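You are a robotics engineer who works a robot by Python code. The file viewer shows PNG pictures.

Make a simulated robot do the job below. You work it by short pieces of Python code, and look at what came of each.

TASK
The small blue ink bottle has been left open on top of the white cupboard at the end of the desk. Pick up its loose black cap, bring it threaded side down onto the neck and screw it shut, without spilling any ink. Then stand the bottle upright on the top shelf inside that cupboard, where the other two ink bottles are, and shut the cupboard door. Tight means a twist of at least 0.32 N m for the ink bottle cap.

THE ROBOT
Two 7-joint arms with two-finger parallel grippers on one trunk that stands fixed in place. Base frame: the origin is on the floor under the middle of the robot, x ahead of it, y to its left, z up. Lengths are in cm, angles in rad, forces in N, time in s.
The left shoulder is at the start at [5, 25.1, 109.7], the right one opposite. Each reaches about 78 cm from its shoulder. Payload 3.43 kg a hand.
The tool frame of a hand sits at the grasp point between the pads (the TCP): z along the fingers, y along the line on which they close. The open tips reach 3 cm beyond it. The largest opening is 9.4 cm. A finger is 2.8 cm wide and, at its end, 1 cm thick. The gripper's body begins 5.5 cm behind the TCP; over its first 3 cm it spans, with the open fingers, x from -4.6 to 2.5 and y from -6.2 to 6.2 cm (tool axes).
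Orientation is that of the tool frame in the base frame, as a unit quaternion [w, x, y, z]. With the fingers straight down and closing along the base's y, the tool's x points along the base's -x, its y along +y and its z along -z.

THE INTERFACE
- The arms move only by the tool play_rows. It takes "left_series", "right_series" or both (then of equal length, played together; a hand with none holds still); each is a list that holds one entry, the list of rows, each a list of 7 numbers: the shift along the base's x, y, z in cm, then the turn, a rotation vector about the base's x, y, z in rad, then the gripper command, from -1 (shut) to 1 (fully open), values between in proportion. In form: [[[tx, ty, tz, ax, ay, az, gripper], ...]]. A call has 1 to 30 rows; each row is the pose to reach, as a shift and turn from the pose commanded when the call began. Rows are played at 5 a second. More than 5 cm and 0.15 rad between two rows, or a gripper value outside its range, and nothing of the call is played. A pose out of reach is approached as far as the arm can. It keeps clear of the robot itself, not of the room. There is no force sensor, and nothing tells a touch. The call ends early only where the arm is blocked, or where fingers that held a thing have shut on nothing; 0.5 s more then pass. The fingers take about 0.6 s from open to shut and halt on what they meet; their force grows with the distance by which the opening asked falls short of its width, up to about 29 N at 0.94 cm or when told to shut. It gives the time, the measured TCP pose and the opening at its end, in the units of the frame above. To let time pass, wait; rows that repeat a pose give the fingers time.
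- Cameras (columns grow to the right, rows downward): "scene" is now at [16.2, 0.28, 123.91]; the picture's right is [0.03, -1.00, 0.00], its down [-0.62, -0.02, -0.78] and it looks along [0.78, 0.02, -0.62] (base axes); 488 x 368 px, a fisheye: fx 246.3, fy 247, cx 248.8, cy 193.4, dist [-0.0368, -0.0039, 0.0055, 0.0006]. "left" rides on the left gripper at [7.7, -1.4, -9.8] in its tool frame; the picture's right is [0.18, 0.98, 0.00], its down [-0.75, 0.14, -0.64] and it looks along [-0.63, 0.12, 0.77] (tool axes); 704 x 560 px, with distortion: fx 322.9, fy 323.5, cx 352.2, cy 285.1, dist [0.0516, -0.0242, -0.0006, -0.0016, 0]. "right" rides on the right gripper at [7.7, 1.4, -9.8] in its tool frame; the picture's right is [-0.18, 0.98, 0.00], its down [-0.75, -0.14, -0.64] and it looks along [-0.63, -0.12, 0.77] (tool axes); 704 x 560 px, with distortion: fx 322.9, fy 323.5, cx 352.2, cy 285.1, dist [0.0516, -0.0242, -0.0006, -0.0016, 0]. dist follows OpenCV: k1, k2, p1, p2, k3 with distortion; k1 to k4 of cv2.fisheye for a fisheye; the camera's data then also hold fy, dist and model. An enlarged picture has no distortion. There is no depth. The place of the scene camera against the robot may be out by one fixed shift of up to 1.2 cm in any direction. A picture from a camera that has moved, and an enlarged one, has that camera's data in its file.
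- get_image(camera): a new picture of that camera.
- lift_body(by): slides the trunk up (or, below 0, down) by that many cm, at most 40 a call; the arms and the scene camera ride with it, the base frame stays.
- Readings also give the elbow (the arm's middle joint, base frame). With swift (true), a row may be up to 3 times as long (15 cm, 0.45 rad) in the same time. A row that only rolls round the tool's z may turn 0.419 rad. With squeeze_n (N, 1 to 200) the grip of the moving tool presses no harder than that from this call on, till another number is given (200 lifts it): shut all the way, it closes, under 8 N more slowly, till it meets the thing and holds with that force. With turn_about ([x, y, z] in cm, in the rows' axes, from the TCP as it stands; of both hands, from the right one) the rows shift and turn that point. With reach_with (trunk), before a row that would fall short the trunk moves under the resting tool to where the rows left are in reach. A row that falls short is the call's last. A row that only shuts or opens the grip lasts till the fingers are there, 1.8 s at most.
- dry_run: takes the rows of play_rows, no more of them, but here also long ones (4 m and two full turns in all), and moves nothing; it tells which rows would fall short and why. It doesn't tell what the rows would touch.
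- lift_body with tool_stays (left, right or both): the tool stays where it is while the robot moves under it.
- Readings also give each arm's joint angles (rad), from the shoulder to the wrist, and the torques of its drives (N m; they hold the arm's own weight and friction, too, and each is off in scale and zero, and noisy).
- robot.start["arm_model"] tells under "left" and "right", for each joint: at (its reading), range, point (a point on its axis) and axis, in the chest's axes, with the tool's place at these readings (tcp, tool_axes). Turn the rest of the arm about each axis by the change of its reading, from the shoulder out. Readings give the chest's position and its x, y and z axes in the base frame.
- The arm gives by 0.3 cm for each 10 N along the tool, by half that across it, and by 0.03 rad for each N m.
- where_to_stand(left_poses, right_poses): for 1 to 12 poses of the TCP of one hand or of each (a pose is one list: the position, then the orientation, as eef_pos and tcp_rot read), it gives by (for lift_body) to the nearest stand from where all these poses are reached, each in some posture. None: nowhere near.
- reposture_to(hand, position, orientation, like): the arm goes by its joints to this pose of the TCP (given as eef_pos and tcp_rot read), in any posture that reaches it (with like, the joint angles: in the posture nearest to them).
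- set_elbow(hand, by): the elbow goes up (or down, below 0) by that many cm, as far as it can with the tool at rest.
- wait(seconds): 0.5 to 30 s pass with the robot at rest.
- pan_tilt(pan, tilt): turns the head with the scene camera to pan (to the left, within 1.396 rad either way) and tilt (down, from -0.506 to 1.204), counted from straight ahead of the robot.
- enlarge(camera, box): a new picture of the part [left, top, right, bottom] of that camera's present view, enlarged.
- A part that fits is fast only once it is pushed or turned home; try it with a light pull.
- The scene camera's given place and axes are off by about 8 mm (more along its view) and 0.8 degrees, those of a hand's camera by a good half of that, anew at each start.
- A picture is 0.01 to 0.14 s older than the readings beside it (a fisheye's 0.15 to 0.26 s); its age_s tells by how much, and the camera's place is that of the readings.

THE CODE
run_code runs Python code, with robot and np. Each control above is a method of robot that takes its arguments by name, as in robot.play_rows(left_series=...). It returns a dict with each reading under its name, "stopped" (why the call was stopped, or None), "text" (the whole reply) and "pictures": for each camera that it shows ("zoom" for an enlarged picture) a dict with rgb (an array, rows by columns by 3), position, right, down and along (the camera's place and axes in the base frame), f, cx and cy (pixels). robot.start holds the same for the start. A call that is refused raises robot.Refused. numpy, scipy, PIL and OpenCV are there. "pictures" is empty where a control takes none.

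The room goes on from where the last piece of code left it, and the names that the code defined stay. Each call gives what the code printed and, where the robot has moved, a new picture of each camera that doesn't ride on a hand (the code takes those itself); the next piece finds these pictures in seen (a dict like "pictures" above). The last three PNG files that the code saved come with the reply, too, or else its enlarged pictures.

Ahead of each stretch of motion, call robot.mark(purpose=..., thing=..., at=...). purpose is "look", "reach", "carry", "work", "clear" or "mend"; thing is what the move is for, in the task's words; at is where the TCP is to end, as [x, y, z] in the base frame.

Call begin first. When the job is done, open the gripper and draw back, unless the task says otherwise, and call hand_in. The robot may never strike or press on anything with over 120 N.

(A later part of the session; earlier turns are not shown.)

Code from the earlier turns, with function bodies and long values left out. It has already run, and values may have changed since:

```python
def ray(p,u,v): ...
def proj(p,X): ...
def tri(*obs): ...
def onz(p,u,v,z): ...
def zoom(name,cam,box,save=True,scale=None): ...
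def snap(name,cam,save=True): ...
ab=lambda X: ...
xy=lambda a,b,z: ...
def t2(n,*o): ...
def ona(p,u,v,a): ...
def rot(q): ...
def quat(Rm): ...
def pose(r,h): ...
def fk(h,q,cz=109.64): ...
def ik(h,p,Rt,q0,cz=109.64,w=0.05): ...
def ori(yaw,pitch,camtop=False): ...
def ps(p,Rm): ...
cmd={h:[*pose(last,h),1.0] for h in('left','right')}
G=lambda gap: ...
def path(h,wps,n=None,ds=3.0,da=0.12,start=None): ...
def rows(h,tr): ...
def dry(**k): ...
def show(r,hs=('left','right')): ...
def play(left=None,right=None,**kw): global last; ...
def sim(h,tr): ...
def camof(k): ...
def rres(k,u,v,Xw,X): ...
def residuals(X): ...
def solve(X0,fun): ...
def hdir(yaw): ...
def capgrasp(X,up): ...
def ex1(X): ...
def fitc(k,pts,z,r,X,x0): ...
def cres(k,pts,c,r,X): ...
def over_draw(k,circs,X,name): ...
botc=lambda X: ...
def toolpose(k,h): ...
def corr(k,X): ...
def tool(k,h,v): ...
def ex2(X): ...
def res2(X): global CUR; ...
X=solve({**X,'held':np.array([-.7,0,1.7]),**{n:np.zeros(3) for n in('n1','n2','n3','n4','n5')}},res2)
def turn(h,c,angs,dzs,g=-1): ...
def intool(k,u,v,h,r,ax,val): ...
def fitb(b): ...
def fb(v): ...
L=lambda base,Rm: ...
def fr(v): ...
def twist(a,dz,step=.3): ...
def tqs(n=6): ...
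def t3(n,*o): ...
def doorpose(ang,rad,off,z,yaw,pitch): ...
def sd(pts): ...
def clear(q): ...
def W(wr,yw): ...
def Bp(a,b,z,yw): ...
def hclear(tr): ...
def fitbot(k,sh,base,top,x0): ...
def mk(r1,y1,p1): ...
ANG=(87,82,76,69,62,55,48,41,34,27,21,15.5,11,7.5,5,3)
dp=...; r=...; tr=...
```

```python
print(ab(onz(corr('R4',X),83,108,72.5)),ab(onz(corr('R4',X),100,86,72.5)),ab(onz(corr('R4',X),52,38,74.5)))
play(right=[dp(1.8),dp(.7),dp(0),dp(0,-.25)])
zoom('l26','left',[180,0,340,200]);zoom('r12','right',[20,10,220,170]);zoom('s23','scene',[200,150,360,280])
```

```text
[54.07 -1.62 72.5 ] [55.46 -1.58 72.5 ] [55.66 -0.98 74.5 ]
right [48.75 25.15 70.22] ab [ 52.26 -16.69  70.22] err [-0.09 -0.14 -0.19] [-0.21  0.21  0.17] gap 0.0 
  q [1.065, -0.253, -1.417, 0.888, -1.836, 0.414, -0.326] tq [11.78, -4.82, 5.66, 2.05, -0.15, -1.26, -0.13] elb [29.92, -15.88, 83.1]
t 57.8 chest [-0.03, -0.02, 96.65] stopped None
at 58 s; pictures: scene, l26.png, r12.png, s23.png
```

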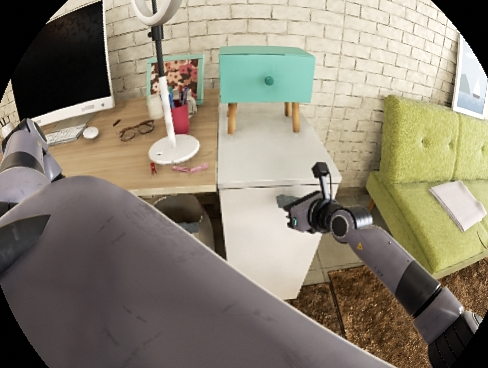

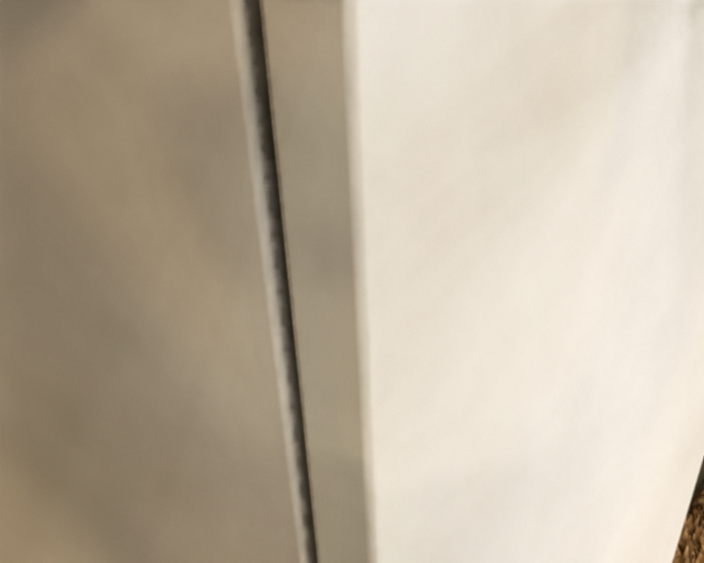

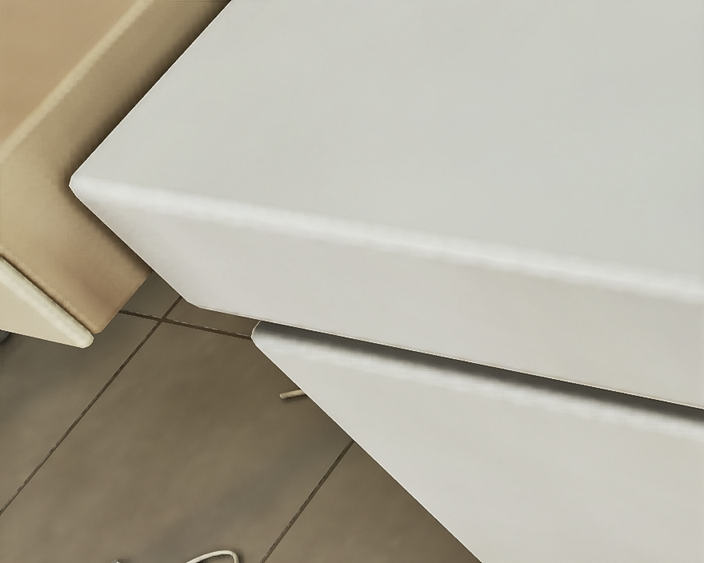

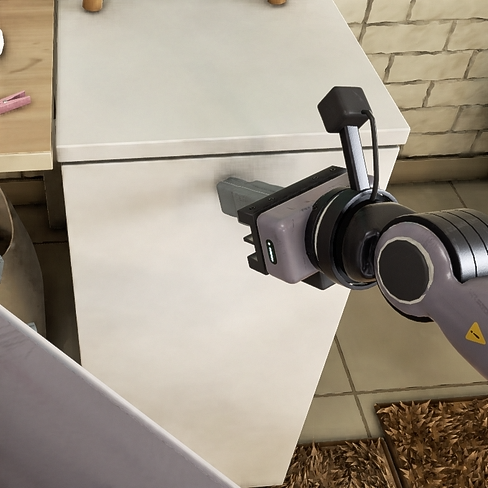

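```python
play(right=[dp(0,-.42),dp(0,-.55)])
zoom('l27','left',[180,0,340,200]);zoom('r13','right',[20,10,220,170])
```

```text
right [48.75 25.17 70.2 ] ab [ 52.27 -16.67  70.2 ] err [-0.3  -0.33 -0.21] [ 0.06  0.04 -0.1 ] gap 0.0 
  q [1.063, -0.253, -1.419, 0.888, -1.845, 0.407, -0.318] tq [12.32, -4.58, 6.06, 2.04, -0.37, -2.17, -0.07] elb [29.91, -15.83, 83.05]
t 58.5 chest [-0.05, -0.07, 96.74] stopped None
at 58 s; pictures: scene, l27.png, r13.png
```

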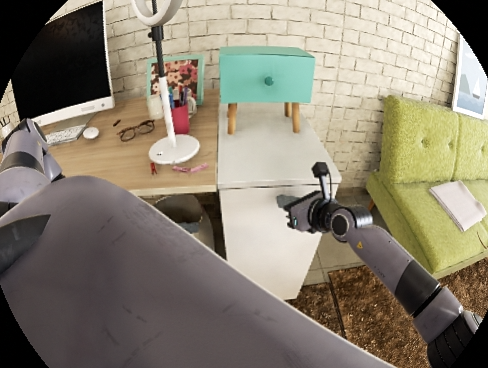

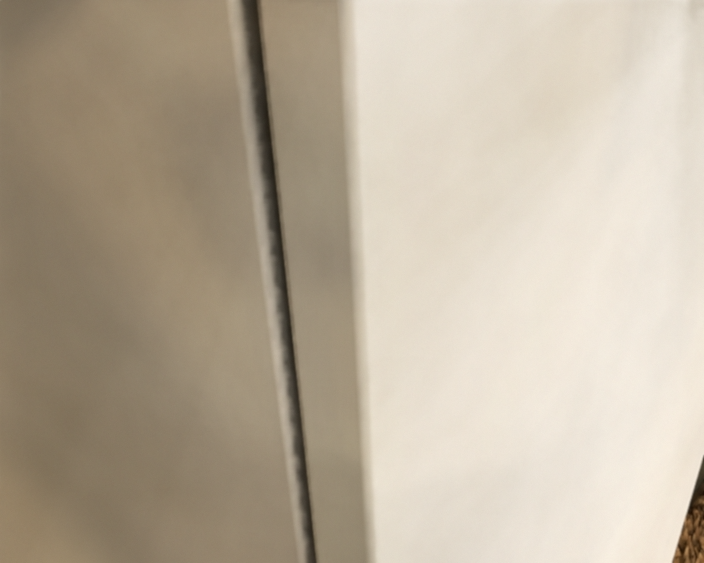

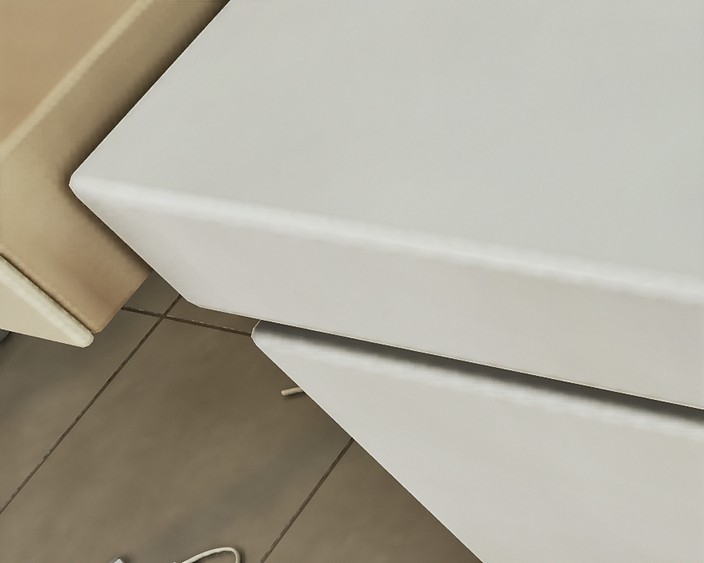

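```python
p0,R0,_=cmd['right']
tr=path('right',[(p0+[-2,-4,1],R0,-1),(p0+[-5,-15,7],R0,1)],ds=3)
r=dry(right=tr)
robot.mark(purpose='clear',thing='cupboard door',at=tr[-1][0].tolist())
play(right=tr)
zoom('l28','left',[180,0,340,200]);zoom('s24','scene',[110,40,360,280])
```

```text
every row is in reach
right [44.02 10.45 77.34] ab [ 38.52 -23.74  77.34] err [-0.03 -0.05 -0.07] [-0.26 -0.14  0.14] gap 9.39 
  q [1.08, 0.332, -1.349, 1.756, -2.149, 0.623, 0.141] tq [10.53, -1.6, 6.49, 2.14, -0.13, -0.76, -0.16] elb [30.88, -33.23, 83.42]
t 60.2 chest [-0.04, 0.05, 96.67] stopped None
at 60 s; pictures: scene, l28.png, s24.png
```

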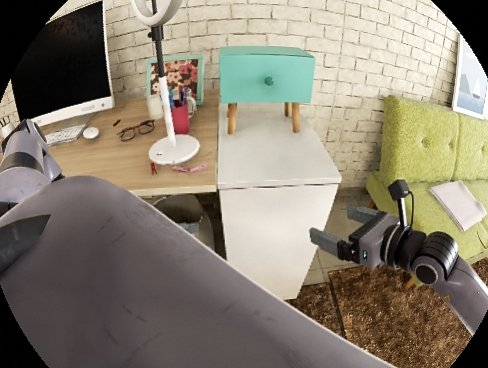

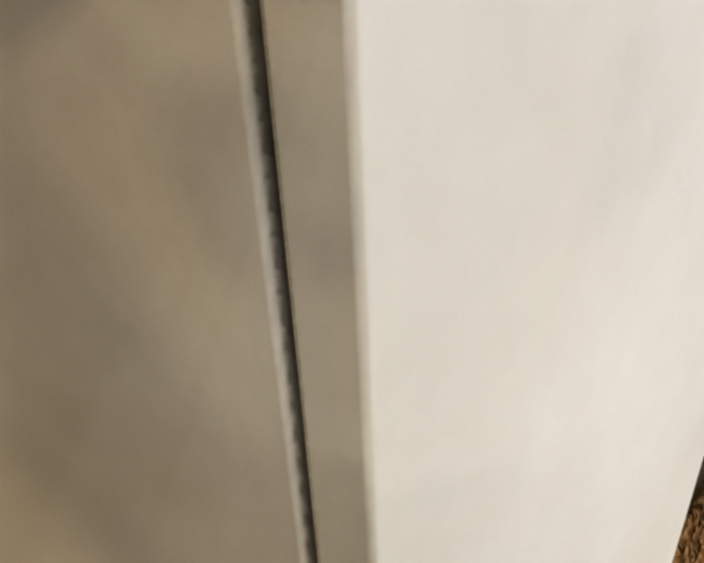

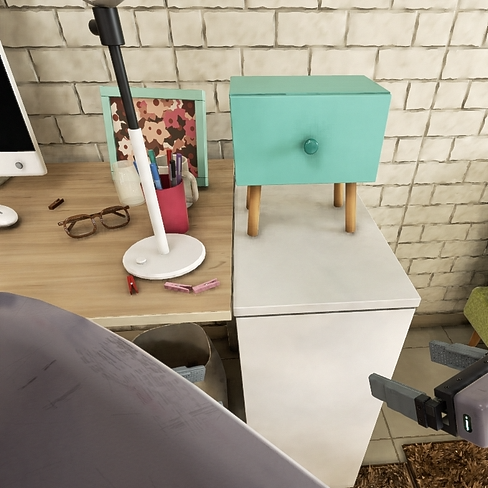

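Request:
hand_in()

```text
Handed in.
```

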